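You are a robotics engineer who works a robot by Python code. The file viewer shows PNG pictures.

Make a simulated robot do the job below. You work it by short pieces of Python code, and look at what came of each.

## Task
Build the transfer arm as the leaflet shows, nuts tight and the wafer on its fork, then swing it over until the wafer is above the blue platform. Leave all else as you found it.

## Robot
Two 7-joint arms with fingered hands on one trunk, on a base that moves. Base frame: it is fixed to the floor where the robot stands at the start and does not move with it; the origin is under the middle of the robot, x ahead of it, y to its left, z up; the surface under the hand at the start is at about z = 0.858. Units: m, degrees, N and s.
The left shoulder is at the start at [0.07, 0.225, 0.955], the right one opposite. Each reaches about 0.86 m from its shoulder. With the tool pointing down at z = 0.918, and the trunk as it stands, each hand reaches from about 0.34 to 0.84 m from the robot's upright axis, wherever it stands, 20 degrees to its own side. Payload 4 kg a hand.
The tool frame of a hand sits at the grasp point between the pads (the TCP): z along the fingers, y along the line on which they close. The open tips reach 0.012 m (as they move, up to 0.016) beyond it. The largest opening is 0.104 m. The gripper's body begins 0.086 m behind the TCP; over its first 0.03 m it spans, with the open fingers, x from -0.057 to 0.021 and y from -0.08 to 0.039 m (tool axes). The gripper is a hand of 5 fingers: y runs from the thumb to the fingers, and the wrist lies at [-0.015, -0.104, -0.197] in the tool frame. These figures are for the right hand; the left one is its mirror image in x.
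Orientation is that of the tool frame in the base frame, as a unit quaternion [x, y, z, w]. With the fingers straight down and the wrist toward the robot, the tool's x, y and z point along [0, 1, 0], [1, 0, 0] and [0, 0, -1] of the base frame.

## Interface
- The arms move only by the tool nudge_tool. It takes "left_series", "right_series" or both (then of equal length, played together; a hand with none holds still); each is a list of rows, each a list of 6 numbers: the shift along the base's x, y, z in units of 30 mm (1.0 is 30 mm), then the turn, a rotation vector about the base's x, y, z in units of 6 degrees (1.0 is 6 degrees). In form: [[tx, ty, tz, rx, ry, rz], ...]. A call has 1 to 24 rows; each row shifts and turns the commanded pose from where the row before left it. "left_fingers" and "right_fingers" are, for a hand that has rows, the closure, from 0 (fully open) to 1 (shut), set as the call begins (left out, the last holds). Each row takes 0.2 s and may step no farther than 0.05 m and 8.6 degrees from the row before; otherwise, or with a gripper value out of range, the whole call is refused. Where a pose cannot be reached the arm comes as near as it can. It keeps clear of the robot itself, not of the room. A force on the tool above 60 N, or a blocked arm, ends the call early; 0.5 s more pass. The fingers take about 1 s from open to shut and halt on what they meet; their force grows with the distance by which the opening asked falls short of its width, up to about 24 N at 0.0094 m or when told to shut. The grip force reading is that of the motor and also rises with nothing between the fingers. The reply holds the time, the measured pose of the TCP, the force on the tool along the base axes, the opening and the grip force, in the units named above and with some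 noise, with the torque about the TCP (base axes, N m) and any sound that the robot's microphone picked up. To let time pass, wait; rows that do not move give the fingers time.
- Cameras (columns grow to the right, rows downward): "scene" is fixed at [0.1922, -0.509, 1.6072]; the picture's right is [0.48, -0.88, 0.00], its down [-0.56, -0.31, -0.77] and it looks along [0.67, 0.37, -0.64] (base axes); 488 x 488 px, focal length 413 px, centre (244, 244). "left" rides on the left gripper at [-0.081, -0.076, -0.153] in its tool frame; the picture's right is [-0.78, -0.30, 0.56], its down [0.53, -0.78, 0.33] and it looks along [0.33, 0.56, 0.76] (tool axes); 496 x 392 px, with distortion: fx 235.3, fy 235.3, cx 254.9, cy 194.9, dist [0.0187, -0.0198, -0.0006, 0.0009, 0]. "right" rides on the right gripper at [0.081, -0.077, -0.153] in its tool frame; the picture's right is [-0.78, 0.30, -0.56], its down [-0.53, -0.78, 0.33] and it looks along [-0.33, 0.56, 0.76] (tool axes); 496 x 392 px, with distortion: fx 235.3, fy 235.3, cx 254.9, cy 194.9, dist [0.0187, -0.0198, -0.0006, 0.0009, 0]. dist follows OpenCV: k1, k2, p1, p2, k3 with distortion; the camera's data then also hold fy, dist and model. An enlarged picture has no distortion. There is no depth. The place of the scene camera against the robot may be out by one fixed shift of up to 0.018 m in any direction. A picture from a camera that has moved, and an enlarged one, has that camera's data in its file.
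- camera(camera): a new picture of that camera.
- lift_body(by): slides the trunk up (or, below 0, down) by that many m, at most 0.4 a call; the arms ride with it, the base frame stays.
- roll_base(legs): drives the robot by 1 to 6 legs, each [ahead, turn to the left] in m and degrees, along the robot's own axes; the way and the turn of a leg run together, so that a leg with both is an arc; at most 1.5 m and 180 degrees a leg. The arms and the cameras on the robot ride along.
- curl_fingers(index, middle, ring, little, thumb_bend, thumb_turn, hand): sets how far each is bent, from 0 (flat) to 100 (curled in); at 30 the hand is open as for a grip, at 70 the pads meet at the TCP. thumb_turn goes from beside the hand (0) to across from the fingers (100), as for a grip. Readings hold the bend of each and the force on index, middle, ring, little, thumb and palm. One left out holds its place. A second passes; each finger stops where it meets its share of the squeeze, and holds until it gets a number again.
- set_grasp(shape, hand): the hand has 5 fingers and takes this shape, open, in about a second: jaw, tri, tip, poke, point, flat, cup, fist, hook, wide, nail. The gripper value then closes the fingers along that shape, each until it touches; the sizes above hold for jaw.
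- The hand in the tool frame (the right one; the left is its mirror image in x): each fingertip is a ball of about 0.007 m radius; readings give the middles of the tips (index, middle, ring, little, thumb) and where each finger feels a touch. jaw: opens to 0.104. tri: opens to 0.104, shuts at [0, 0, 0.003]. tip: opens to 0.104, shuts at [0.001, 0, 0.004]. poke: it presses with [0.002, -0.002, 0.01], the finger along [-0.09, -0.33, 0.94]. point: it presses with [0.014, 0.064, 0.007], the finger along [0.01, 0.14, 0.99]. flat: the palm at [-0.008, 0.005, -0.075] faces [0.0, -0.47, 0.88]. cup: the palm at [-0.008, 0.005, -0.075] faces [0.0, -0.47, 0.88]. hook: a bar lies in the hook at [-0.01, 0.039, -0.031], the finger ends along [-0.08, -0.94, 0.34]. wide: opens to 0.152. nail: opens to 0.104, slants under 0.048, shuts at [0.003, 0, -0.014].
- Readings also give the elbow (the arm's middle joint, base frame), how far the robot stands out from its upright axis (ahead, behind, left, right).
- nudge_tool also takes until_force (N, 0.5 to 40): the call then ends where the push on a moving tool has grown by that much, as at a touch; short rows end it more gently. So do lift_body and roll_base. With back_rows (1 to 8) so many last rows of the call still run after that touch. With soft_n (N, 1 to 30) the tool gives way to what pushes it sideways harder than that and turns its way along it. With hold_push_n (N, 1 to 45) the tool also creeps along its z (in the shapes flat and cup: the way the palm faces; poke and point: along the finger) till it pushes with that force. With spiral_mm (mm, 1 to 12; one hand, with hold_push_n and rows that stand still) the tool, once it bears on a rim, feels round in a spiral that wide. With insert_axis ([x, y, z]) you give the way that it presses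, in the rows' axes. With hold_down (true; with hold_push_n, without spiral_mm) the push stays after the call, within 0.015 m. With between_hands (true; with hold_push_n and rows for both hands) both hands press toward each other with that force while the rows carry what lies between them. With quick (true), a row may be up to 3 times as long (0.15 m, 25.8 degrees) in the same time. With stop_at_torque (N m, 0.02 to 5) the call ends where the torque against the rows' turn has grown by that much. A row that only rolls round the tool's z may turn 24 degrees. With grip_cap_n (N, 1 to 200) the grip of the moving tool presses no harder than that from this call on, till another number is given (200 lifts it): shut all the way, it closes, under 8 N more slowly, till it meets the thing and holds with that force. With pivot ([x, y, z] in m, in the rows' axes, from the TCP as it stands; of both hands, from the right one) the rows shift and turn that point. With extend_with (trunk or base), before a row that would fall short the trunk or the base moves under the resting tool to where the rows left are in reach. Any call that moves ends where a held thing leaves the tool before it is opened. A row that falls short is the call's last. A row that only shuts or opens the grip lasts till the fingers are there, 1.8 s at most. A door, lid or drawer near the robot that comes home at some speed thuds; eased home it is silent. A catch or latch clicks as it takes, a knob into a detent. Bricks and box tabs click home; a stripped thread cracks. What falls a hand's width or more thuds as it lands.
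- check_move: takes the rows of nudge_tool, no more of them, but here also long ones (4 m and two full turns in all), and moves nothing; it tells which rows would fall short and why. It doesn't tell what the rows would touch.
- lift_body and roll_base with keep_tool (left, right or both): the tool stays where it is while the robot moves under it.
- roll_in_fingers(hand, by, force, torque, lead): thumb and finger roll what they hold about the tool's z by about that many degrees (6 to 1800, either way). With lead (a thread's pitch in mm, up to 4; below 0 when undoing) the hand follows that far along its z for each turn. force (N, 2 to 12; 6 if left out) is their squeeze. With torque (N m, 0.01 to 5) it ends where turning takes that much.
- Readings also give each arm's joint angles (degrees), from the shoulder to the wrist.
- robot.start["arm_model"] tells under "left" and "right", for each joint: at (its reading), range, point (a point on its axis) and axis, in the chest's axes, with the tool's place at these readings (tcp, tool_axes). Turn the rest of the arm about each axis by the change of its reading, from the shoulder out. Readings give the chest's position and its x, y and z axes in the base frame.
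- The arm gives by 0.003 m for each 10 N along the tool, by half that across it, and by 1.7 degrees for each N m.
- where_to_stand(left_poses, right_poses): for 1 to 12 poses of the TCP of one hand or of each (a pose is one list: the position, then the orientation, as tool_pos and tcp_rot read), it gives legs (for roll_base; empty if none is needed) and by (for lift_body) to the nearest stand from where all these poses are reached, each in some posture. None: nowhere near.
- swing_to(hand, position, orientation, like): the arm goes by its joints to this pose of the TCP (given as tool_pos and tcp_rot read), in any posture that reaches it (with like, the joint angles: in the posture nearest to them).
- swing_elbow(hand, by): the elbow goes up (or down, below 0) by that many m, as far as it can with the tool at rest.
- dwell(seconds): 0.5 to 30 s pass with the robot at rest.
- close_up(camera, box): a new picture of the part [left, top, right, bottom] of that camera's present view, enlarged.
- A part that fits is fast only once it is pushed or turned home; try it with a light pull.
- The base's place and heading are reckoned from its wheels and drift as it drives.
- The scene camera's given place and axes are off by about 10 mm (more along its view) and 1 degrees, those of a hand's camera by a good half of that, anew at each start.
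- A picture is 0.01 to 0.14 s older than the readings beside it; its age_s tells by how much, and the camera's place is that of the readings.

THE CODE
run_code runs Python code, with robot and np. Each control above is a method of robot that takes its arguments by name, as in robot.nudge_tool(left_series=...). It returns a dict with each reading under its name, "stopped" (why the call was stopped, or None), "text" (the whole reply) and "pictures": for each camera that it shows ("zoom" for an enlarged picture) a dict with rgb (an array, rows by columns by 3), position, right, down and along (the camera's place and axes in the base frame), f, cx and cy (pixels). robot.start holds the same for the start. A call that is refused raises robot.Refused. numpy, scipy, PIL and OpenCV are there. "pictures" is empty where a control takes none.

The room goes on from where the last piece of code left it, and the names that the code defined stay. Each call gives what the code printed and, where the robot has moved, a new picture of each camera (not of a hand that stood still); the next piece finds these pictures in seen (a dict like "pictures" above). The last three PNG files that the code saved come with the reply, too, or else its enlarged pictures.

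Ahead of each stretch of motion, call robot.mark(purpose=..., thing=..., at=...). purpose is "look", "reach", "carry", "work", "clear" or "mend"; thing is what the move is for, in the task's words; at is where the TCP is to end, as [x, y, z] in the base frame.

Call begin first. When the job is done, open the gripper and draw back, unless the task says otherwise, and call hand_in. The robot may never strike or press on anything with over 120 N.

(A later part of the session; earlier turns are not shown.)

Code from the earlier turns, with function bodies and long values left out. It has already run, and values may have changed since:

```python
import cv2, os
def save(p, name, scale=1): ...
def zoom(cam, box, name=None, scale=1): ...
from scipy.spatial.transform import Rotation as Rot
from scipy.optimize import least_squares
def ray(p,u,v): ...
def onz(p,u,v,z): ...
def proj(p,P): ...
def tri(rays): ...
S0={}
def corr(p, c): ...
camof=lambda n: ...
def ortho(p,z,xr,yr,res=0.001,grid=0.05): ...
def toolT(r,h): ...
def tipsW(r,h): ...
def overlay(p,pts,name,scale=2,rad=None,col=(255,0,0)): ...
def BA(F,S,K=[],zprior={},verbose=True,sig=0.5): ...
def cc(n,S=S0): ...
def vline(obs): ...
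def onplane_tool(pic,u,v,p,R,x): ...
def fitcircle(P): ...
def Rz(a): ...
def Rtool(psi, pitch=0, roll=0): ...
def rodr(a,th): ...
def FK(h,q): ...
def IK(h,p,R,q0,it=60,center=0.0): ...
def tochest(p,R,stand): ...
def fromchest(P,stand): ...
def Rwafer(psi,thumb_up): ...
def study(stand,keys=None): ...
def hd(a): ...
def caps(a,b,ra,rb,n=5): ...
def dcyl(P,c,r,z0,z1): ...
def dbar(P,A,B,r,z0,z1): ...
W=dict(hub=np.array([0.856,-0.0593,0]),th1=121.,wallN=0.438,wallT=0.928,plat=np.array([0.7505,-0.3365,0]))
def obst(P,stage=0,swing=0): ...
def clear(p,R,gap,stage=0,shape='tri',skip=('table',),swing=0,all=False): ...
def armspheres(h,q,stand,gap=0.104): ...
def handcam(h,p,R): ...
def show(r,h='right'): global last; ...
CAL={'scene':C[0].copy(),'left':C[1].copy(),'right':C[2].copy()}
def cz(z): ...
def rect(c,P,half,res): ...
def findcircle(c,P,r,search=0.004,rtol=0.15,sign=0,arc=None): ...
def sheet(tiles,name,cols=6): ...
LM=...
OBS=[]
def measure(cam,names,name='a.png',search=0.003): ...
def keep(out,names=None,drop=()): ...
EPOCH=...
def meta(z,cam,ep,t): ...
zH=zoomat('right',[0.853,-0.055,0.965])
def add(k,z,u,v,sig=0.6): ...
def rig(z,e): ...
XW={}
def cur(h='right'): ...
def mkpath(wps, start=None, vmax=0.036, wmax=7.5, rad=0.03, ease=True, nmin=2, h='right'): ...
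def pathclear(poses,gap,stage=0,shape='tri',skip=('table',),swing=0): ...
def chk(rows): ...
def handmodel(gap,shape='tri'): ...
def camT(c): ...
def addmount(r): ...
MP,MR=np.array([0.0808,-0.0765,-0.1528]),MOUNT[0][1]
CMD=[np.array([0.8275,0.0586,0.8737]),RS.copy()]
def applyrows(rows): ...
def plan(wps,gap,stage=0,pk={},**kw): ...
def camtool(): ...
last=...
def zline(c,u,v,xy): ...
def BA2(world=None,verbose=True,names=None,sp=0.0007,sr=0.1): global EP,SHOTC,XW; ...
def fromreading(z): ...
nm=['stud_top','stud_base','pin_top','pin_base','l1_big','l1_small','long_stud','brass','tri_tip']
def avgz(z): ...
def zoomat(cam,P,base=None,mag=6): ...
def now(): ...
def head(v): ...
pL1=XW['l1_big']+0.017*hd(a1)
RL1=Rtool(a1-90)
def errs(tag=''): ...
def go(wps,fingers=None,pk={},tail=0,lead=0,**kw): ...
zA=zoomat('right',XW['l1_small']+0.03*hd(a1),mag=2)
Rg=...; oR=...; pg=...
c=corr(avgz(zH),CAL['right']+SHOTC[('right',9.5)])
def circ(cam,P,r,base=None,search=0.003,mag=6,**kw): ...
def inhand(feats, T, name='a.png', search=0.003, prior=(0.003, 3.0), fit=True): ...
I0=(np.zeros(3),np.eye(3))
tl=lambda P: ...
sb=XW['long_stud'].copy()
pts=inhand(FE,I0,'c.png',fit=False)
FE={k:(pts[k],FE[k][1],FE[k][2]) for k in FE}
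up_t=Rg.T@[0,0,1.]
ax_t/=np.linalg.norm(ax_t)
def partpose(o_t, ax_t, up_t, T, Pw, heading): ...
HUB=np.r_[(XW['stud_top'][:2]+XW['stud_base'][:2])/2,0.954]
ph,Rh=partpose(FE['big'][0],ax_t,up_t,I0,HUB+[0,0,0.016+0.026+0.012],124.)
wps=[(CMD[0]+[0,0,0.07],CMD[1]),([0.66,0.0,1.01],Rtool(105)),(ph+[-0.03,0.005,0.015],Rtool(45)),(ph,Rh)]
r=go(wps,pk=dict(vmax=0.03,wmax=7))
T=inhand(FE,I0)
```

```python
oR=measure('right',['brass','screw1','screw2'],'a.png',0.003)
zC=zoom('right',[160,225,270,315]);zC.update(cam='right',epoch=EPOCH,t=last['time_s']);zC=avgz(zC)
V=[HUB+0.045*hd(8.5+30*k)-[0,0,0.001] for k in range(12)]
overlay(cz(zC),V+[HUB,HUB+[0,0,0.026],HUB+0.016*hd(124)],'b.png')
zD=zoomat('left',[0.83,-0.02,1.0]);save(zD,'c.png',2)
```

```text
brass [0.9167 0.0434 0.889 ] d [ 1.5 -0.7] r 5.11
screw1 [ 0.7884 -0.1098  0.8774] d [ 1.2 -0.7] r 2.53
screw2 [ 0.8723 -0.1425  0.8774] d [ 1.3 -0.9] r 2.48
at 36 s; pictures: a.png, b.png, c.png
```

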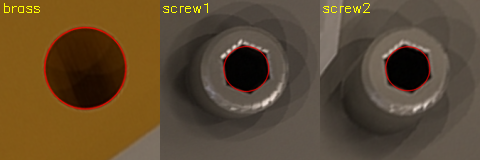

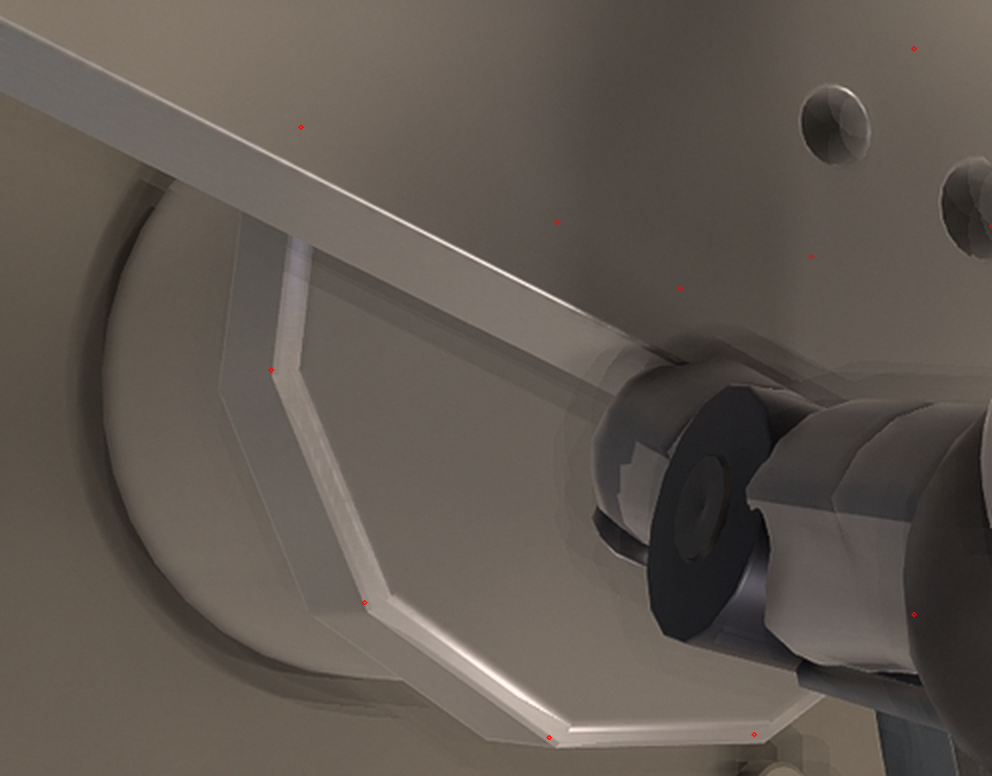

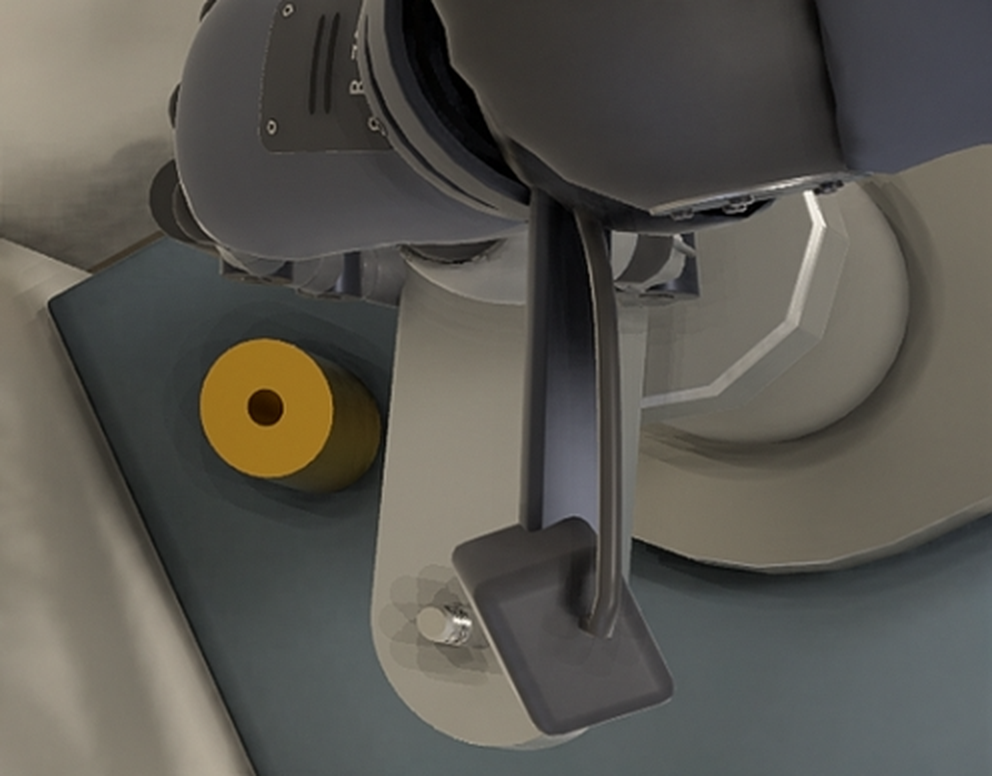

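```python
keep(oR);BA2(names=nm,sp=0.0005)
def polyfit(c,px,ks,z,R=None):
    V=np.array([onz(c,u/2,v/2,z) for u,v in px])
    f=lambda x:(V[:,:2]-x[:2]-(x[3] if R is None else R)*np.array([hd(x[2]+30*k)[:2] for k in ks])).ravel()*1000
    s=least_squares(f,[0.855,-0.06,8.5,0.045],x_scale=[.001,.001,1,.001]);return s.x,np.round(s.fun,2)
c=cz(zC)
print('outer',polyfit(c,[(271,372),(368,610),(557,747),(766,741)],[5,6,7,8],0.9525))
print('inner',polyfit(c,[(300,371),(391,596),(571,729),(770,720)],[5,6,7,8],0.954))
c2=corr(zC,CAL['right']+SHOTC[('right',last['time_s'])])
print('stud in this shot by landmarks',c['position']+camT(c)[1]@camT(c2)[1].T@(np.r_[(XW['stud_top'][:2]+XW['stud_base'][:2])/2,0.954]-c2['position']))
c=corr(avgz(zH),CAL['right']+SHOTC[('right',9.5)])
print('zH',polyfit(c,[(77,214),(232,139),(452,160),(660,265),(820,411),(906,586),(894,745),(40,378),(139,580),(345,755)],[3,2,1,0,-1,-2,-3,4,5,6],0.9525),onz(c,519/2,478/2,0.954))
```

```text
cost 33.7
scene [-2.2  1.6  4.2] [ 0.6  -0.5   0.51] +- [2.  1.4 1.2] [0.09 0.12 0.09]
left [-5.1  2.6  7.6] [0.   0.33 0.41] +- [0.8 0.8 0.9] [0.12 0.11 0.1 ]
right [ 1.5  1.3 12.6] [-0.54  0.1  -0.09] +- [0.6 0.5 0.7] [0.1  0.1  0.09]
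('right', 9.5) [ 0.1 -0.1  1.3] [-0.02  0.04 -0.05]
('right', 13.3) [ 0.2  0.1 -0.1] [-0.02  0.04 -0.05]
('right', 20.9) [ 0.  -0.1 -0.4] [ 0.    0.02 -0.01]
('right', 27.7) [0.  0.2 0.2] [-0.06 -0.    0.05]
('right', 36.1) [-0.5 -0.1 -0.2] [ 0.01 -0.1   0.  ]
brass      [0.9155 0.0439 0.8887] [0.7 0.7 1.2] [0.5, 0.0, 0.1, 0.5, 0.7, 1.0, 0.2, 0.1]
l1_big     [0.5561 0.0727 0.8743] [0.5 0.5 1. ] [0.3, 0.2, 0.2, 0.7, 0.2, 0.2]
l1_small   [0.55   0.0579 0.8743] [0.4 0.5 1. ] [0.5, 0.1, 0.3, 0.8, 0.4, 0.6]
long_stud  [ 0.5178 -0.0193  0.898 ] [0.4 0.4 1. ] [1.8, 0.9, 1.7, 0.3, 1.2]
pin_base   [ 0.8457 -0.0472  0.954 ] [0.7 0.6 1.1] [0.5, 1.7, 0.1]
pin_top    [ 0.8457 -0.0469  0.9624] [0.7 0.6 1.1] [0.5, 0.7]
stud_base  [ 0.8549 -0.0604  0.9537] [0.7 0.6 1.1] [0.3, 0.5, 0.9, 0.1]
stud_top   [ 0.8545 -0.0603  0.9796] [0.7 0.6 1.1] [0.6, 0.7]
tri_tip    [0.8283 0.0697 0.8809] [0.6 0.6 1.1] [0.8, 0.2, 0.2, 0.5, 0.3]
outer (array([ 0.8555, -0.0605,  8.7749,  0.0461]), array([ 0.01,  0.04,  0.02, -0.04, -0.04, -0.05,  0.  ,  0.05]))
inner (array([ 0.8553, -0.0608,  8.9191,  0.0438]), array([ 0.09, -0.02, -0.02,  0.07, -0.17, -0.19,  0.1 ,  0.15]))
stud in this shot by landmarks [ 0.8554 -0.0609  0.9543]
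zH (array([ 0.8537, -0.0606,  8.5687,  0.0459]), array([-0.25, -0.09, -0.34, -0.15,  0.66, -0.36,  0.12, -0.16,  0.76,  0.79,  0.06,  0.38, -1.1 , -0.18, -0.06, -0.18,  0.1 , -0.01,  0.05, -0.04])) [ 0.8545 -0.0606  0.954 ]
at 36 s; pictures: none, as the robot has not moved
```

```python
T=inhand(FE,T,'a.png')
def tocmd(p,R):
    pn,Rn=now();return CMD[0]+(p-pn),R@Rn.T@CMD[1]
Hs=np.array([0.8554,-0.0607,0.954])
w1=tocmd(*partpose(FE['big'][0],ax_t,up_t,T,Hs+[0,0,0.016+0.026+0.005],124.2))
w2=tocmd(*partpose(FE['big'][0],ax_t,up_t,T,Hs+[0,0,0.016-0.002],124.2))
print(w1[0]-CMD[0],w2[0])
def descend(w1,w2,step=0.003,n1=2,**kw):
    rows1,_=mkpath([w1],tuple(CMD),ease=False,nmin=n1,vmax=0.006,wmax=2)
    rows2,_=mkpath([w2],w1,ease=False,vmax=step)
    rows=rows1+rows2;assert len(rows)<=24,len(rows)
    r=robot.nudge_tool(right_series=rows,**kw);show(r)
    if r['stopped']: CMD[:]=now()
    else: applyrows(rows)
    errs();return r
r=descend(w1,w2,until_force=5)
T=inhand(FE,T,'a.png');p,R=now();print('hole top',p+R@(T[0]+T[1]@FE['big'][0]),'up',R@T[1]@up_t)
```

```text
shift mm [-0.07 -0.08  0.68] turn deg [ 0.26 -2.4  -0.07] sd [0.08 0.09 0.21] [0.98 0.45 0.16] res [0.05 0.05 0.02 0.03]
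[ 0.0016 -0.0012 -0.0069] [ 0.8476 -0.0468  0.9662]
t 39.1 stopped None
  tool_pos [0.847, -0.0467, 0.9685];  tcp_rot [0.475, 0.88, 0.009, -0.018];  contact_force [-0.3, -0.3, -2.6];  moment [-0.05, -0.02, 0.03];  finger_gap 0.0376;  grasp_force 24.4;  finger forces [11.6, 11.6, 0.1, 0.0, 23.2, 0.0];  joint angles [82.8, 20.2, -103.0, 65.8, 80.0, -36.8, 19.8];  elbow [0.5514, -0.3223, 1.2549];
  > right joints allow a turn about the tool's z of: [100.0, -50.0]
  now [ 0.8472 -0.047   0.968 ] now-cmd mm [-0.5 -0.2  1.8] deg [-0.11  0.07 -0.24]
shift mm [0.76 0.9  1.55] turn deg [ 0.4  -1.43 -0.38] sd [0.1  0.19 0.37] [1.18 0.51 0.21] res [0.2  0.78 0.04 0.04]
hole top [ 0.856  -0.0602  0.9682] up [ 0.012  -0.0083  0.9999]
at 39 s; pictures: scene, right, a.png
```

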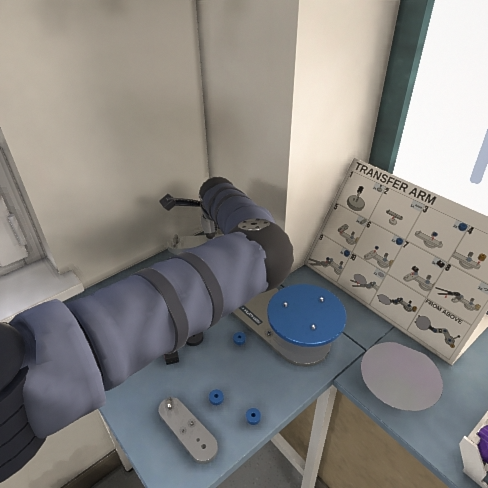

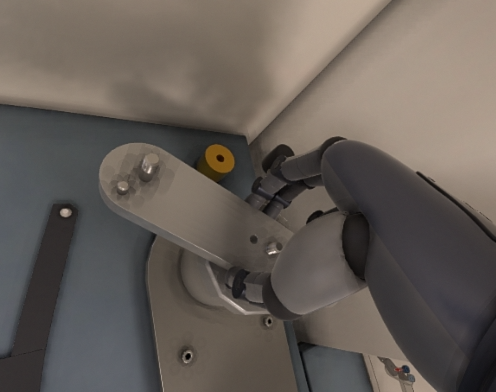

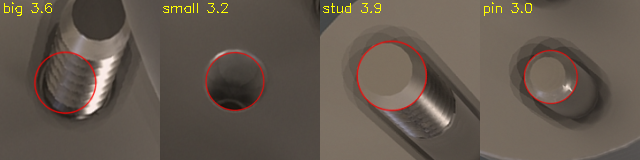

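```python
robot.mark(purpose='work',thing='long link, pressed home on the hub',at=(CMD[0]-[0,0,0.003]).tolist())
r=go([(CMD[0]+[0,0,-0.005],CMD[1])],pk=dict(vmax=0.0012,ease=False),until_force=9)
FE2={k:FE[k] for k in('small','stud','pin')}
T=inhand(FE2,T,'a.png');p,R=now();print('hole top',p+R@(T[0]+T[1]@FE['big'][0]),'up',R@T[1]@up_t)
zA=zoomat('right',Hs+[-0.015,-0.005,0.01],mag=4.5);save(zA,'b.png',2)
```

```text
t 40.9 stopped stopped in row 5 (right hand): the force on the tool changed by as much as was asked; the commanded pose now lies on the row's line, as far along as the tool got
  tool_pos [0.8471, -0.0466, 0.9683];  tcp_rot [0.475, 0.88, 0.009, -0.018];  contact_force [-0.1, -0.2, -0.9];  moment [0.01, 0.01, 0.04];  finger_gap 0.0376;  grasp_force 24.1;  finger forces [11.7, 12.2, 0.0, 0.1, 23.8, 0.0];  joint angles [82.6, 20.1, -102.7, 65.6, 80.0, -37.0, 19.6];  elbow [0.5484, -0.3248, 1.2532];
  > right joints allow a turn about the tool's z of: [100.0, -50.0]
  > stopped in row 5 (right hand): the force on the tool changed by as much as was asked; the commanded pose now lies on the row's line, as far along as the tool got
  now [ 0.8473 -0.0469  0.9678] now-cmd mm [0. 0. 0.] deg [0. 0. 0.]
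shift mm [0.47 0.06 0.51] turn deg [ 0.14 -2.08  0.31] sd [0.09 0.11 0.21] [1.01 0.5  0.18] res [0.   0.01 0.01]
hole top [ 0.8554 -0.0609  0.9692] up [ 0.0024 -0.0012  1.    ]
at 41 s; pictures: scene, a.png, b.png
```

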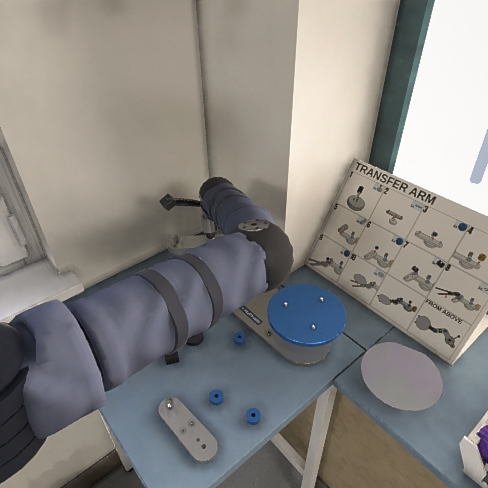

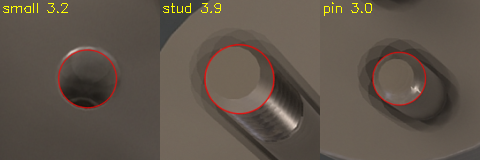

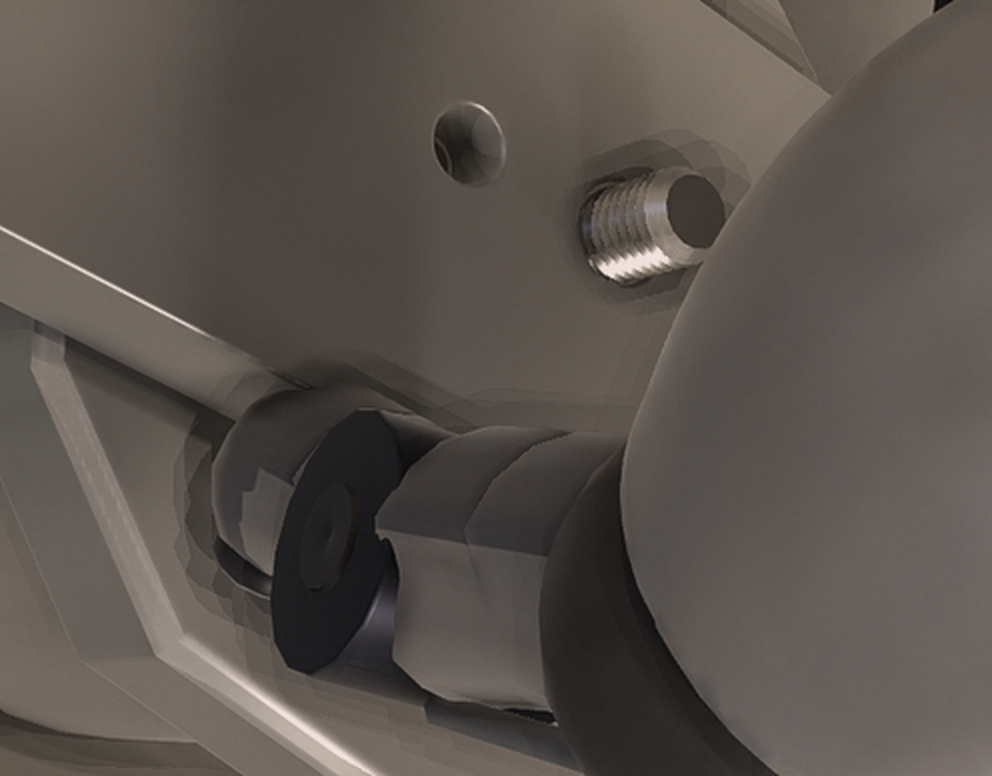

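```python
pA=XW['nutA'].copy();print(pA,XW['nutB'],XW['nutC']);pA[2]=0.874
for psi in [30,45,60,75,90]: print(psi,clear(pA,Rtool(psi),0.05,1,'tip',all=True),clear(pA+[0,0,0.04],Rtool(psi),0.104,1,'tip',all=True))
for psi in [0,15,30,45,60]: print(psi,clear(HUB+[0,0,0.032],Rtool(psi),0.04,1,'tip',all=True))
RA=Rtool(65)
wps=[(CMD[0]+[0,0,0.055],CMD[1]),([0.74,-0.15,1.02],Rtool(52)),(pA+[-0.004,0.004,0.09],RA),(pA+[0,0,0.04],RA)]
plan(wps,0.066,1)
```

```text
[ 0.6854 -0.2143  0.8759] [ 0.5411 -0.2437  0.876 ] [ 0.5407 -0.3245  0.8764]
30 {'plate': 0.013, 'plat': -0.0} {'plate': 0.032, 'plat': 0.005}
45 {'plate': 0.021, 'plat': 0.0} {'plate': 0.035, 'plat': 0.012}
60 {'plate': 0.026, 'plat': 0.002} {'plat': 0.015}
75 {'plate': 0.028, 'plat': 0.002} {'plat': 0.017}
90 {'plate': 0.02, 'plat': 0.001} {'plate': 0.037, 'plat': 0.008}
0 {'hub': 0.019, 'stud': 0.015, 'knob': 0.027, 'link1': 0.007}
15 {'hub': 0.019, 'stud': 0.015, 'knob': 0.026, 'link1': 0.007}
30 {'hub': 0.019, 'stud': 0.015, 'knob': 0.026, 'link1': 0.007}
45 {'hub': 0.019, 'stud': 0.015, 'knob': 0.026, 'link1': 0.007}
60 {'hub': 0.019, 'stud': 0.015, 'knob': 0.026, 'link1': 0.007}
(0.0126, 'link1', 0, 12) every row is in reach
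 12
at 41 s; pictures: scene
```

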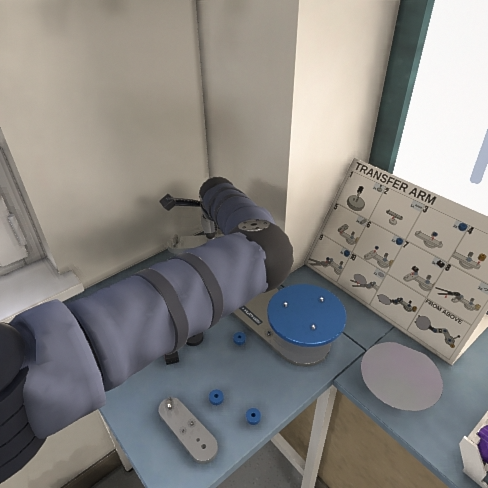

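```python
robot.mark(purpose='clear',thing='long link',at=(CMD[0]+[0,0,0.055]).tolist())
r=robot.nudge_tool(right_series=[[0]*6],right_fingers=0.36);show(r)
pN=XW['nutB'].copy();pN[2]=0.874;RN=Rtool(25)
wps=[(CMD[0]+[0,0,0.06],CMD[1]),([0.66,-0.17,1.015],Rtool(29)),(pN+[0.0,0.0,0.045],RN)]
plan(wps,0.066,1)
robot.mark(purpose='reach',thing='first nut',at=pN.tolist())
r=go(wps)
r=robot.set_grasp(shape='tip',hand='right');show(r);print(r['right_fingertips'])
oR=measure('right',['nutB','nutA','l2_big','l2_small','fk_big','screw1','screw3'],'a.png',0.003)
```

```text
t 42.4 stopped None
  tool_pos [0.8459, -0.0452, 0.9667];  tcp_rot [0.475, 0.88, 0.009, -0.018];  contact_force [-0.3, 0.5, -0.3];  moment [-0.03, 0.0, 0.02];  finger_gap 0.0664;  grasp_force 0.1;  finger forces [0.0, 0.1, 0.0, 0.0, 0.1, 0.1];  joint angles [82.6, 20.3, -102.8, 66.0, 79.6, -36.9, 20.2];  elbow [0.5528, -0.3262, 1.2545];
  > right joints allow a turn about the tool's z of: [100.0, -50.0]
(0.0135, 'link1', 0, 14) every row is in reach
 14
t 45.7 stopped None
  tool_pos [0.5412, -0.2415, 0.918];  tcp_rot [0.537, 0.843, 0.003, 0.001];  contact_force [0.2, 0.0, 1.3];  moment [0.03, 0.0, 0.03];  finger_gap 0.0663;  grasp_force 0.1;  finger forces [0.0, 0.0, 0.1, 0.0, 0.1, 0.1];  joint angles [67.5, 76.7, -110.3, 132.9, 17.8, -40.5, 63.8];  elbow [0.3222, -0.5426, 1.2571];
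  > right joints allow a turn about the tool's z of: [110.0, -20.0]
  now [ 0.5414 -0.2424  0.9182] now-cmd mm [ 0.3  1.3 -0.8] deg [ 0.16 -0.26 -0.02]
t 46.6 stopped None
  tool_pos [0.5413, -0.2416, 0.9183];  tcp_rot [0.537, 0.843, 0.003, 0.001];  contact_force [-0.7, 0.3, -0.4];  moment [-0.01, 0.02, -0.01];  finger_gap 0.1023;  grasp_force 0.1;  finger forces [0.0, 0.1, 0.1, 0.0, 0.1, 0.1];  joint angles [67.5, 76.6, -110.3, 132.9, 17.9, -40.6, 63.7];  elbow [0.3222, -0.5426, 1.2571];
[[-0.0005, 0.056, 0.0029], [-0.0085, -0.0024, -0.0447], [-0.0247, -0.0076, -0.0546], [-0.0362, -0.0082, -0.0627], [-0.0003, -0.0602, 0.0021]]
nutB [ 0.5404 -0.2437  0.876 ] d [-0.7  0. ] r 4.30
nutA [ 0.6845 -0.2147  0.8759] d [-1.  -0.4] r 4.33
l2_big [ 0.4493 -0.2747  0.871 ] d [-4.4 -0.4] r 4.23
l2_small [ 0.4539 -0.2576  0.871 ] d [-4.6  1.4] r 1.49
fk_big [ 0.6441 -0.1198  0.8706] d [-0.7 -0.3] r 4.11
screw1 [ 0.7864 -0.1097  0.877 ] d [-0.9 -0.4] r 2.43
screw3 [ 0.7239 -0.266   0.8773] d [-2.3  0.5] r 1.99
at 47 s; pictures: scene, right, a.png
```

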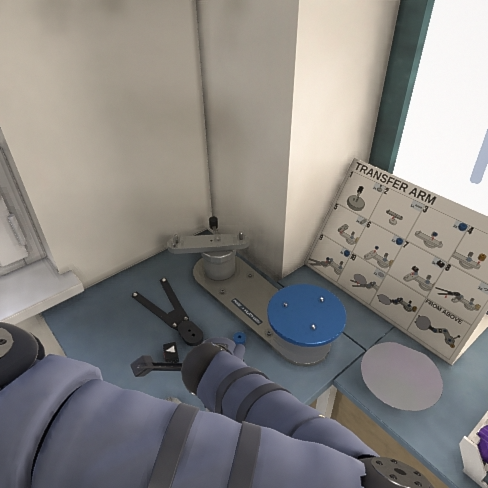

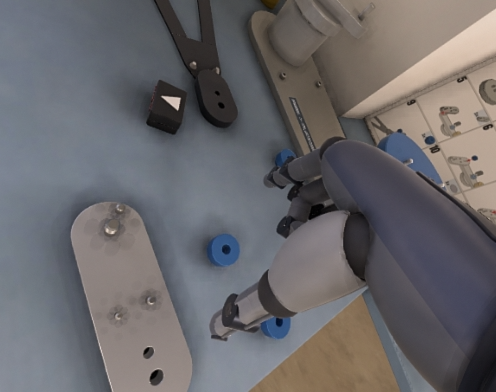

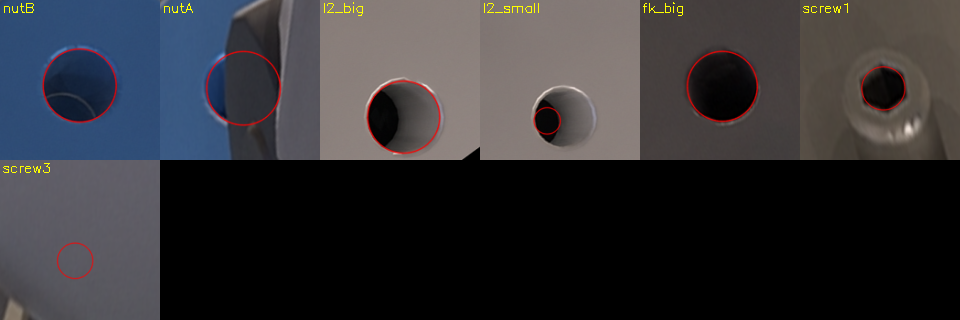

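```python
keep(oR,['nutB','l2_big','fk_big','screw1'])
zS3=zoomat('scene',[0.84,-0.035,0.975],mag=5.2);save(zS3,'a.png',2)
zL2=zoom('right',[65,190,215,392]);zL2.update(cam='right',epoch=EPOCH,t=last['time_s']);zL2=avgz(zL2);save(zL2,'b.png',2)
zSe=zoomat('right',[0.585,-0.105,0.88],mag=5);save(zSe,'c.png',2)
```

```text
at 47 s; pictures: a.png, b.png, c.png
```

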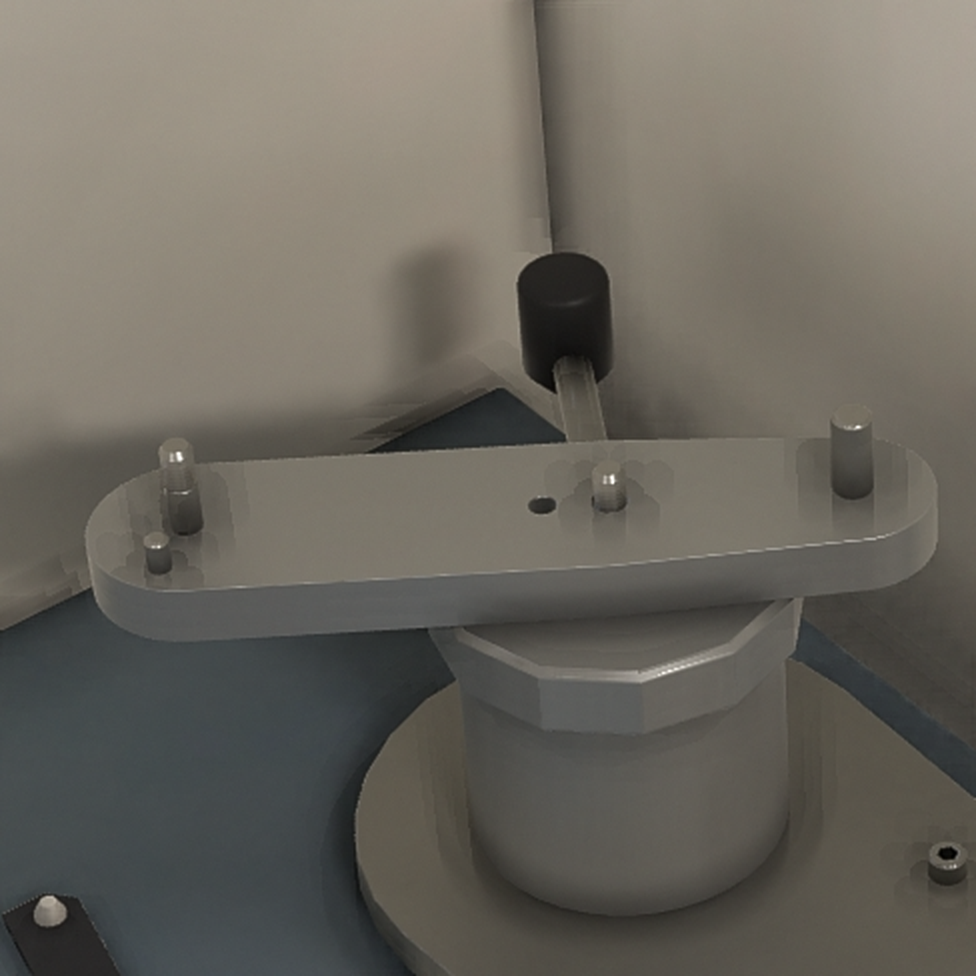

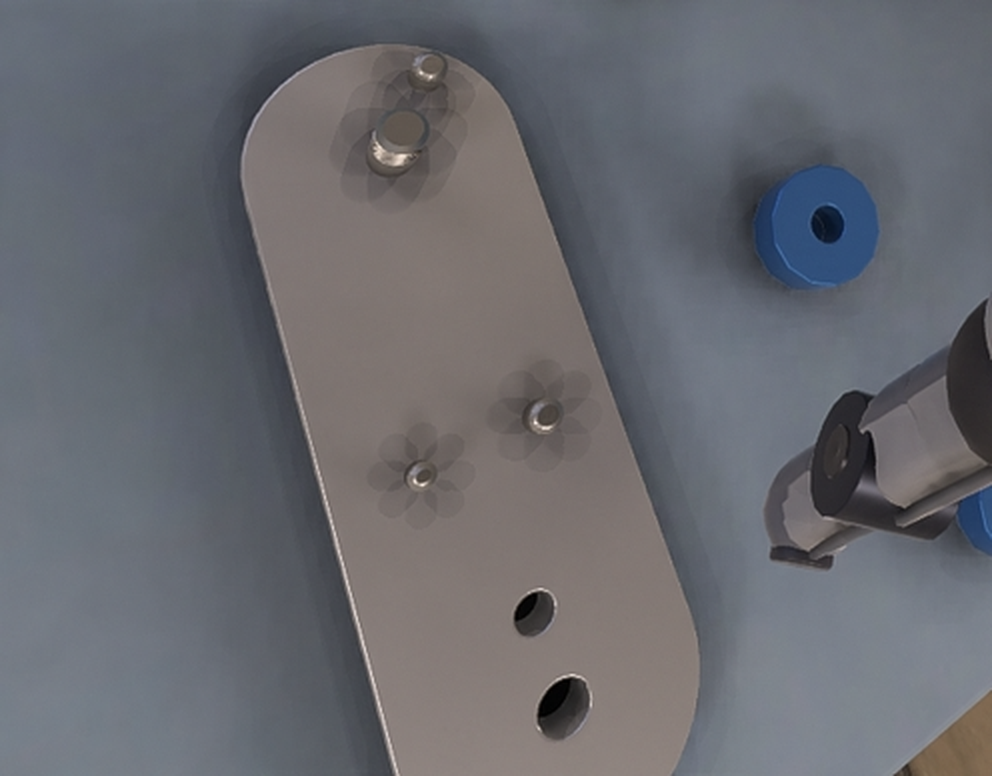

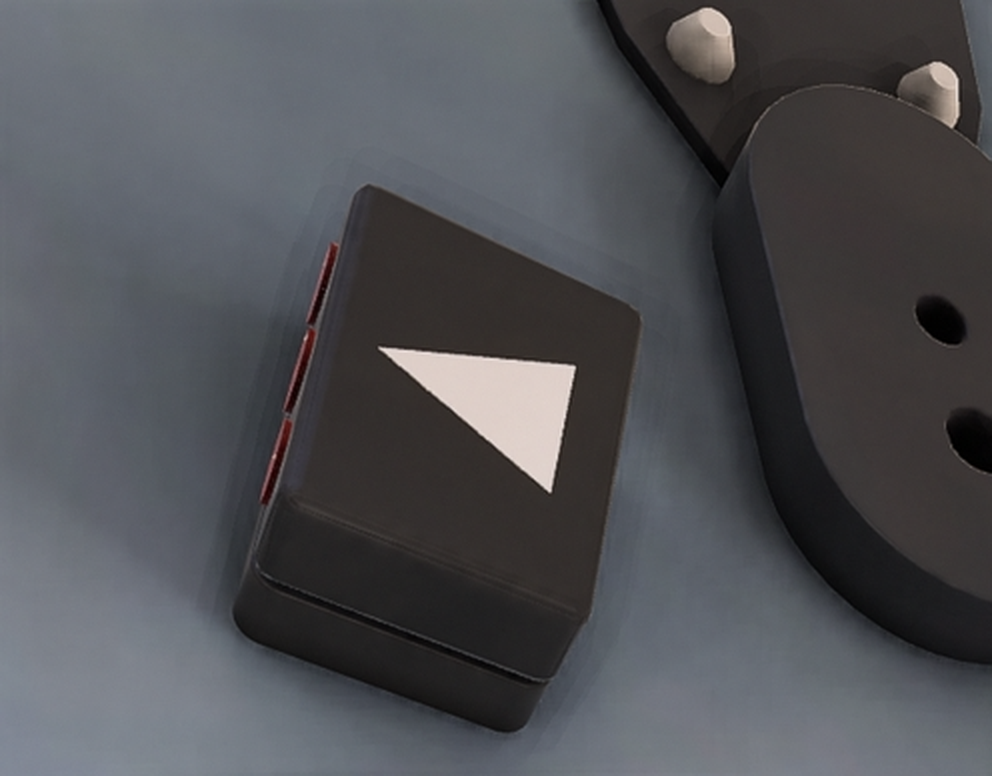

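```python
add('l2_stud',zL2,403,130);add('l2_pin',zL2,432,66);add('l2_spA',zL2,547,412);add('l2_spB',zL2,423,474);add('l2_small',zL2,535,612)
ms=meta(S0['r_short'],'right',0,0.0);add('l2_stud',ms,278,295);add('l2_pin',ms,258,235);add('l2_spA',ms,460,431);add('l2_spB',ms,398,502)
for k,(u,v) in zip(['s2_tip','s2_a','s2_b'],[(377,347),(577,366),(551,493)]): add(k,zSe,u,v)
w=tocmd(np.array([0.5404,-0.2437,0.874]),RN)
r=go([w],fingers=0.56,pk=dict(vmax=0.016))
if not r['stopped']:
    r=robot.nudge_tool(right_series=[[0]*6],right_fingers=1.0,grip_cap_n=8);show(r);print(r['right_fingertips']);errs()
    pg,Rg=now()
    FN={'hole':(tl([0.5404,-0.2437,0.876]),0.00425,dict(sign=1)),'rim':(tl([0.5404,-0.2437,0.876]),0.0138,dict(rtol=0.04))}
    pts=inhand(FN,I0,fit=False);print(pts)
    zA=zoomat('right',[0.5404,-0.2437,0.872],mag=6);save(zA,'b.png',2)
```

```text
t 48.1 stopped None
  tool_pos [0.5415, -0.2428, 0.8732];  tcp_rot [0.537, 0.844, -0.002, -0.003];  contact_force [-0.1, 0.2, 0.8];  moment [-0.01, 0.0, -0.01];  finger_gap 0.0434;  grasp_force 0.1;  finger forces [0.1, 0.1, 0.1, 0.0, 0.1, 0.0];  joint angles [64.4, 72.2, -113.9, 127.0, 8.9, -38.0, 71.2];  elbow [0.3434, -0.5341, 1.2416];
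  > right joints allow a turn about the tool's z of: [120.0, -30.0]
  now [ 0.5407 -0.2434  0.8738] now-cmd mm [ 0.7  1.6 -0.7] deg [ 0.03  0.13 -0.05]
t 49.8 stopped None
  tool_pos [0.5414, -0.2428, 0.8733];  tcp_rot [0.537, 0.844, -0.002, -0.003];  contact_force [-0.7, -0.3, 0.0];  moment [0.03, 0.0, -0.02];  finger_gap 0.0244;  grasp_force 8.1;  finger forces [7.5, 0.0, 0.0, 0.1, 7.5, 0.0];  joint angles [64.4, 72.2, -113.9, 127.0, 8.9, -38.0, 71.2];  elbow [0.3434, -0.5341, 1.2416];
  > right joints allow a turn about the tool's z of: [120.0, -30.0]
[[0.0, 0.017, 0.0035], [-0.0086, -0.0024, -0.0535], [-0.0247, -0.0075, -0.0615], [-0.0365, -0.0082, -0.0676], [0.0002, -0.0213, 0.0036]]
  now [ 0.5406 -0.2434  0.8739] now-cmd mm [ 0.6  1.6 -0.6] deg [ 0.03  0.13 -0.06]
{'hole': array([-0.0005, -0.0009, -0.0021]), 'rim': array([-0.0002, -0.0011, -0.0021])}
at 50 s; pictures: scene, right, a.png, b.png
```

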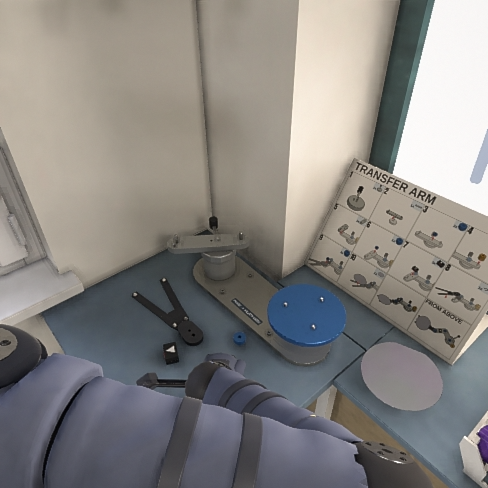

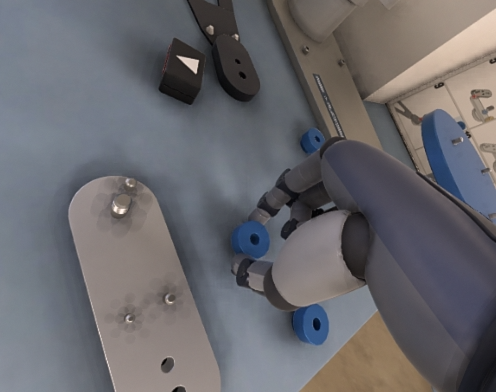

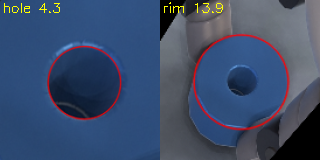

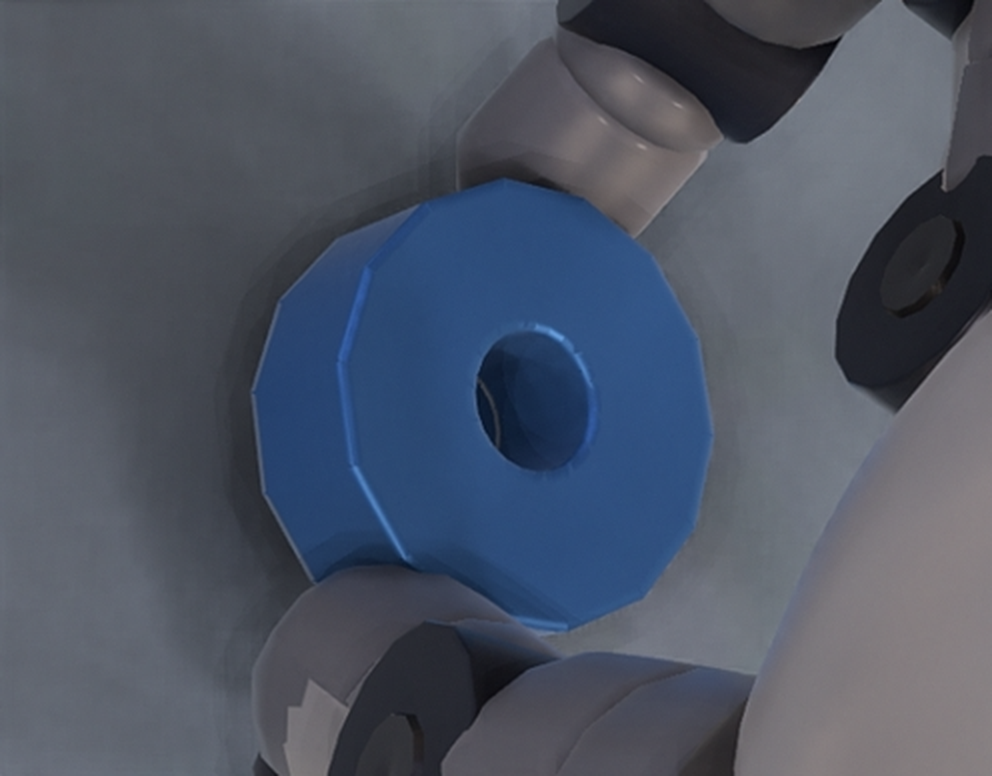

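```python
FN['hole']=(pts['hole'],)+FN['hole'][1:];FN['rim']=(pts['hole'],0.0139,dict(rtol=0.04))
nut_t=pts['hole'].copy();nup_t=Rg.T@[0,0,1.]
zP=zoom('right',[400,90,496,250]);zP.update(cam='right',epoch=EPOCH,t=last['time_s']);zP=avgz(zP);save(zP,'c.png',2)
RH=Rtool(25)
ph=HUB+[0,0,0.026+0.018+0.016]-RH@nut_t
wps=[(CMD[0]+[0,0,0.07],RN),([0.72,-0.13,1.02],RH),(ph+[-0.02,-0.008,0.012],RH),(ph,RH)]
plan(wps,0.028,1,shape='tip')
robot.mark(purpose='carry',thing='first nut onto the hub stud',at=(ph-[0,0,0.016]).tolist())
r=go(wps)
pts=inhand(FN,I0,'a.png',fit=False);print(pts)
zA=zoomat('right',HUB+[-0.004,0.006,0.035],mag=4.5);save(zA,'b.png',2)
```

```text
(0.0233, 'stud', 13, 14) every row is in reach
 14
t 53.2 stopped None
  tool_pos [0.8552, -0.0549, 1.01];  tcp_rot [0.537, 0.843, 0.002, 0.0];  contact_force [1.0, 0.8, 0.2];  moment [0.0, 0.0, -0.02];  finger_gap 0.0244;  grasp_force 7.9;  finger forces [7.2, 0.1, 0.0, 0.0, 7.3, 0.0];  joint angles [86.2, 20.9, -101.3, 69.4, 71.1, -43.8, 34.0];  elbow [0.5507, -0.3281, 1.2787];
  > right joints allow a turn about the tool's z of: [90.0, -60.0]
  now [ 0.8554 -0.055   1.0111] now-cmd mm [ 0.2  4.1 -0.9] deg [ 0.18 -0.08 -0.01]
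{'hole': array([-0.0007, -0.0007, -0.0021]), 'rim': array([-0.0006, -0.0005, -0.0021])}
at 53 s; pictures: scene, right, c.png, a.png, b.png
```

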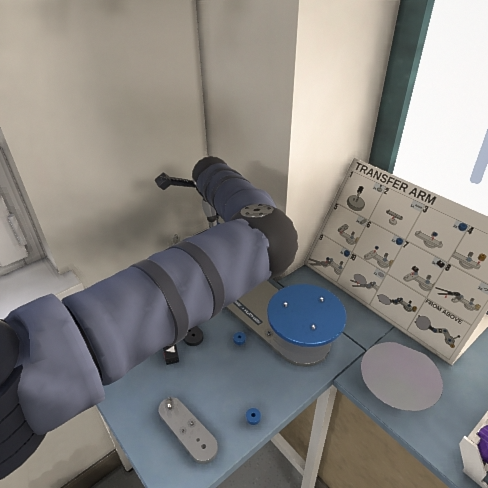

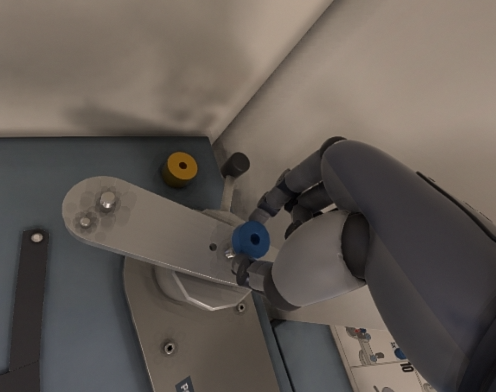

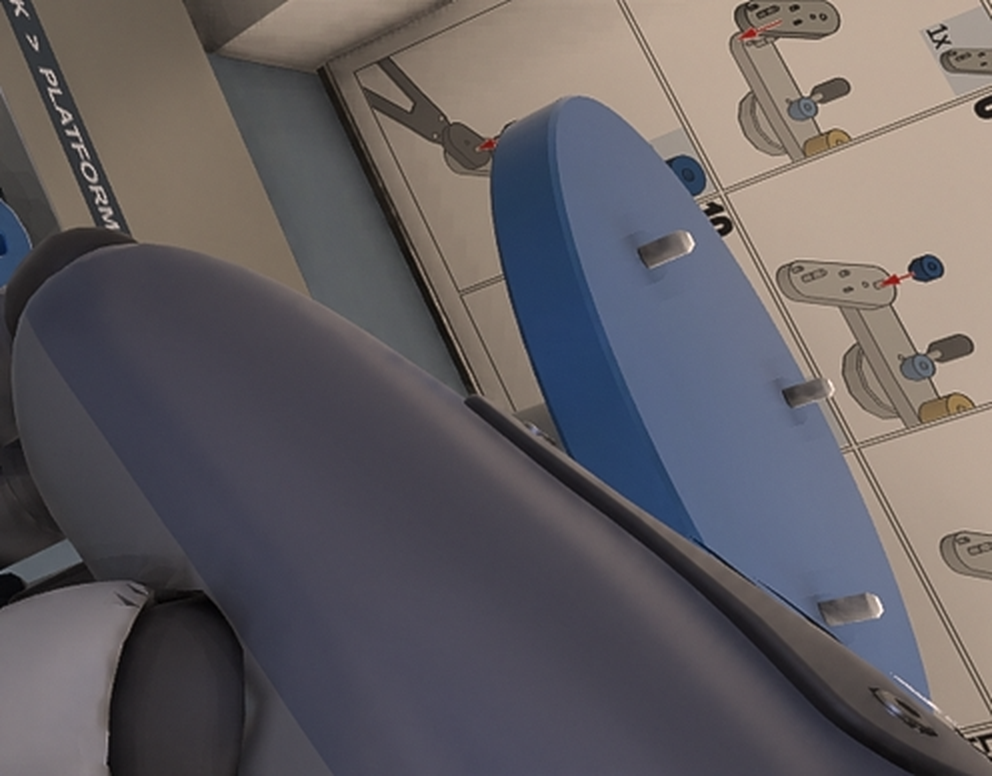

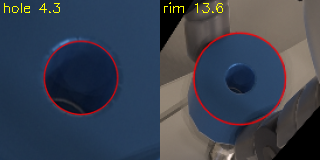

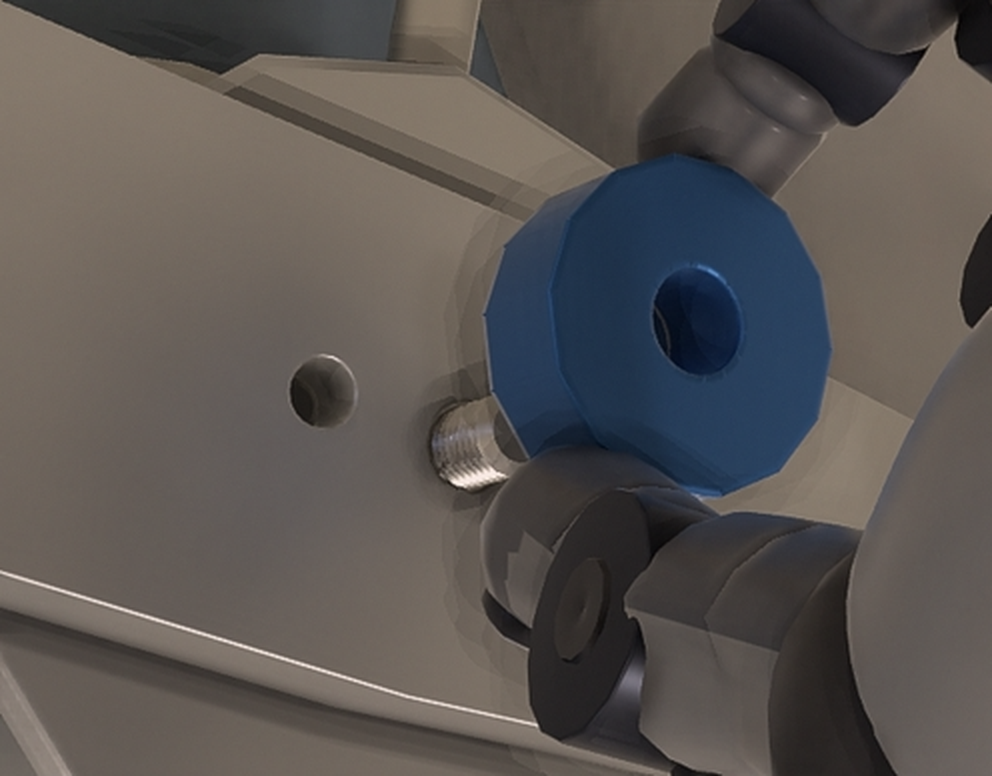

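```python
LM['m1_small']=(HUB+0.016*hd(124)+[0,0,0.0157],0.00325)
oR=measure('right',['m1_small','brass','screw1','screw2'],'a.png',0.003)
keep(oR,['brass','screw1','screw2']);BA2(verbose=False,sp=0.0005)
def shotmap(P):
    # world point -> where it lies in the frame of the present right-camera shot
    z=zoomat('right',now()[0]);c=cz(z);c2=corr(z,CAL['right']+SHOTC[('right',last['time_s'])])
    return c['position']+camT(c)[1]@camT(c2)[1].T@(np.array(P)-c2['position'])
HUB=np.r_[(XW['stud_top'][:2]+XW['stud_base'][:2])/2,0.954]
print('landmarks',shotmap(HUB+[0,0,0.0157]),shotmap(HUB+[0,0,0.026]))
z0=shotmap(HUB+[0,0,0.0157])[2]
Qs,rr,v1,_,_=circ('right',LM['m1_small'][0]*[1,1,0]+[0,0,z0],0.00325,sign=1)
Qe,rr,v2,_,_=circ('right',(HUB+0.1*hd(124))*[1,1,0]+[0,0,z0+0.023],0.004,rtol=0.08,search=0.004)
print(Qs,Qe,np.linalg.norm((Qe-Qs)[:2]),head(Qe-Qs),'stud',Qs-0.016*hd(head(Qe-Qs)))
print('big hole by click',onz(cz(zA),470/2,444/2,z0))
sheet([v1,v2],'b.png')
p,R=now();pts=inhand(FN,I0,'c.png',fit=False);print('nut',p+R@pts['hole'])
```

```text
m1_small [ 0.8453 -0.0469  0.9697] d [-0.3 -0.2] r 3.25
brass [0.9154 0.0439 0.8887] d [-0.1  0.1] r 5.11
screw1 [ 0.7869 -0.109   0.877 ] d [-0.4  0.3] r 2.16
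screw2 [ 0.871  -0.1422  0.877 ] d [-0.2 -0.3] r 2.48
cost 40.3
landmarks [ 0.8544 -0.0602  0.9699] [ 0.8544 -0.0602  0.9802]
[ 0.8453 -0.0469  0.9699] [0.7993 0.0231 0.9929] 0.08373081912810494 123.30107855801586 stud [ 0.8541 -0.0602  0.9699]
big hole by click [ 0.8543 -0.0602  0.9699]
nut [ 0.8551 -0.056   1.0131]
at 53 s; pictures: a.png, b.png, c.png
```

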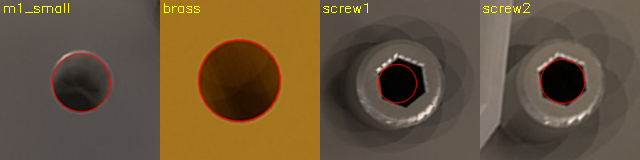

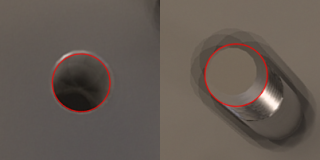

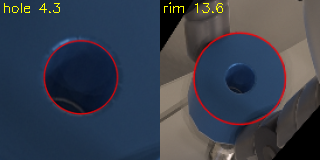

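```python
OBS[:]=[o for o in OBS if not(o[0]=='screw1' and o[1]['t']==last['time_s'])]
nut_t=pts['hole'].copy()
def shift(d): return (CMD[0]+np.array(d),CMD[1])
d=np.array([0.8543,-0.0602,0])-(p+R@nut_t)*[1,1,0]
r=descend(shift(d+[0,0,-0.009]),shift(d+[0,0,-0.026]),step=0.0015,n1=3,until_force=2.5)
p,R=now();pts=inhand(FN,I0,'a.png',fit=False);print(pts,'nut',p+R@pts['hole'])
Qs,rr,v1,_,_=circ('right',[0.8453,-0.0469,0.9699],0.00325,sign=1);print(Qs,Qs-0.016*hd(123.5))
zA=zoomat('right',HUB+[-0.004,0.006,0.03],mag=4.5);save(zA,'b.png',2)
```

```text
t 56.1 stopped stopped in row 12 (right hand): the force on the tool changed by as much as was asked; the commanded pose now lies on the row's line, as far along as the tool got
  tool_pos [0.8533, -0.0619, 0.9927];  tcp_rot [0.537, 0.843, 0.002, 0.0];  contact_force [0.6, -0.6, 1.5];  moment [0.0, -0.04, 0.03];  finger_gap 0.0245;  grasp_force 8.0;  finger forces [7.7, 0.0, 0.1, 0.0, 7.5, 0.0];  joint angles [84.5, 21.8, -101.6, 69.7, 69.3, -42.4, 34.5];  elbow [0.5478, -0.3316, 1.2672];
  > right joints allow a turn about the tool's z of: [100.0, -60.0]
  > stopped in row 12 (right hand): the force on the tool changed by as much as was asked; the commanded pose now lies on the row's line, as far along as the tool got
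  now [ 0.8535 -0.0621  0.9938] now-cmd mm [0. 0. 0.] deg [0. 0. 0.]
{'hole': array([-0.001 , -0.0006, -0.0021]), 'rim': array([-0.0008, -0.0004, -0.0021])} nut [ 0.8534 -0.0632  0.9959]
[ 0.8457 -0.0471  0.9699] [ 0.8546 -0.0605  0.9699]
at 56 s; pictures: scene, right, a.png, b.png
```

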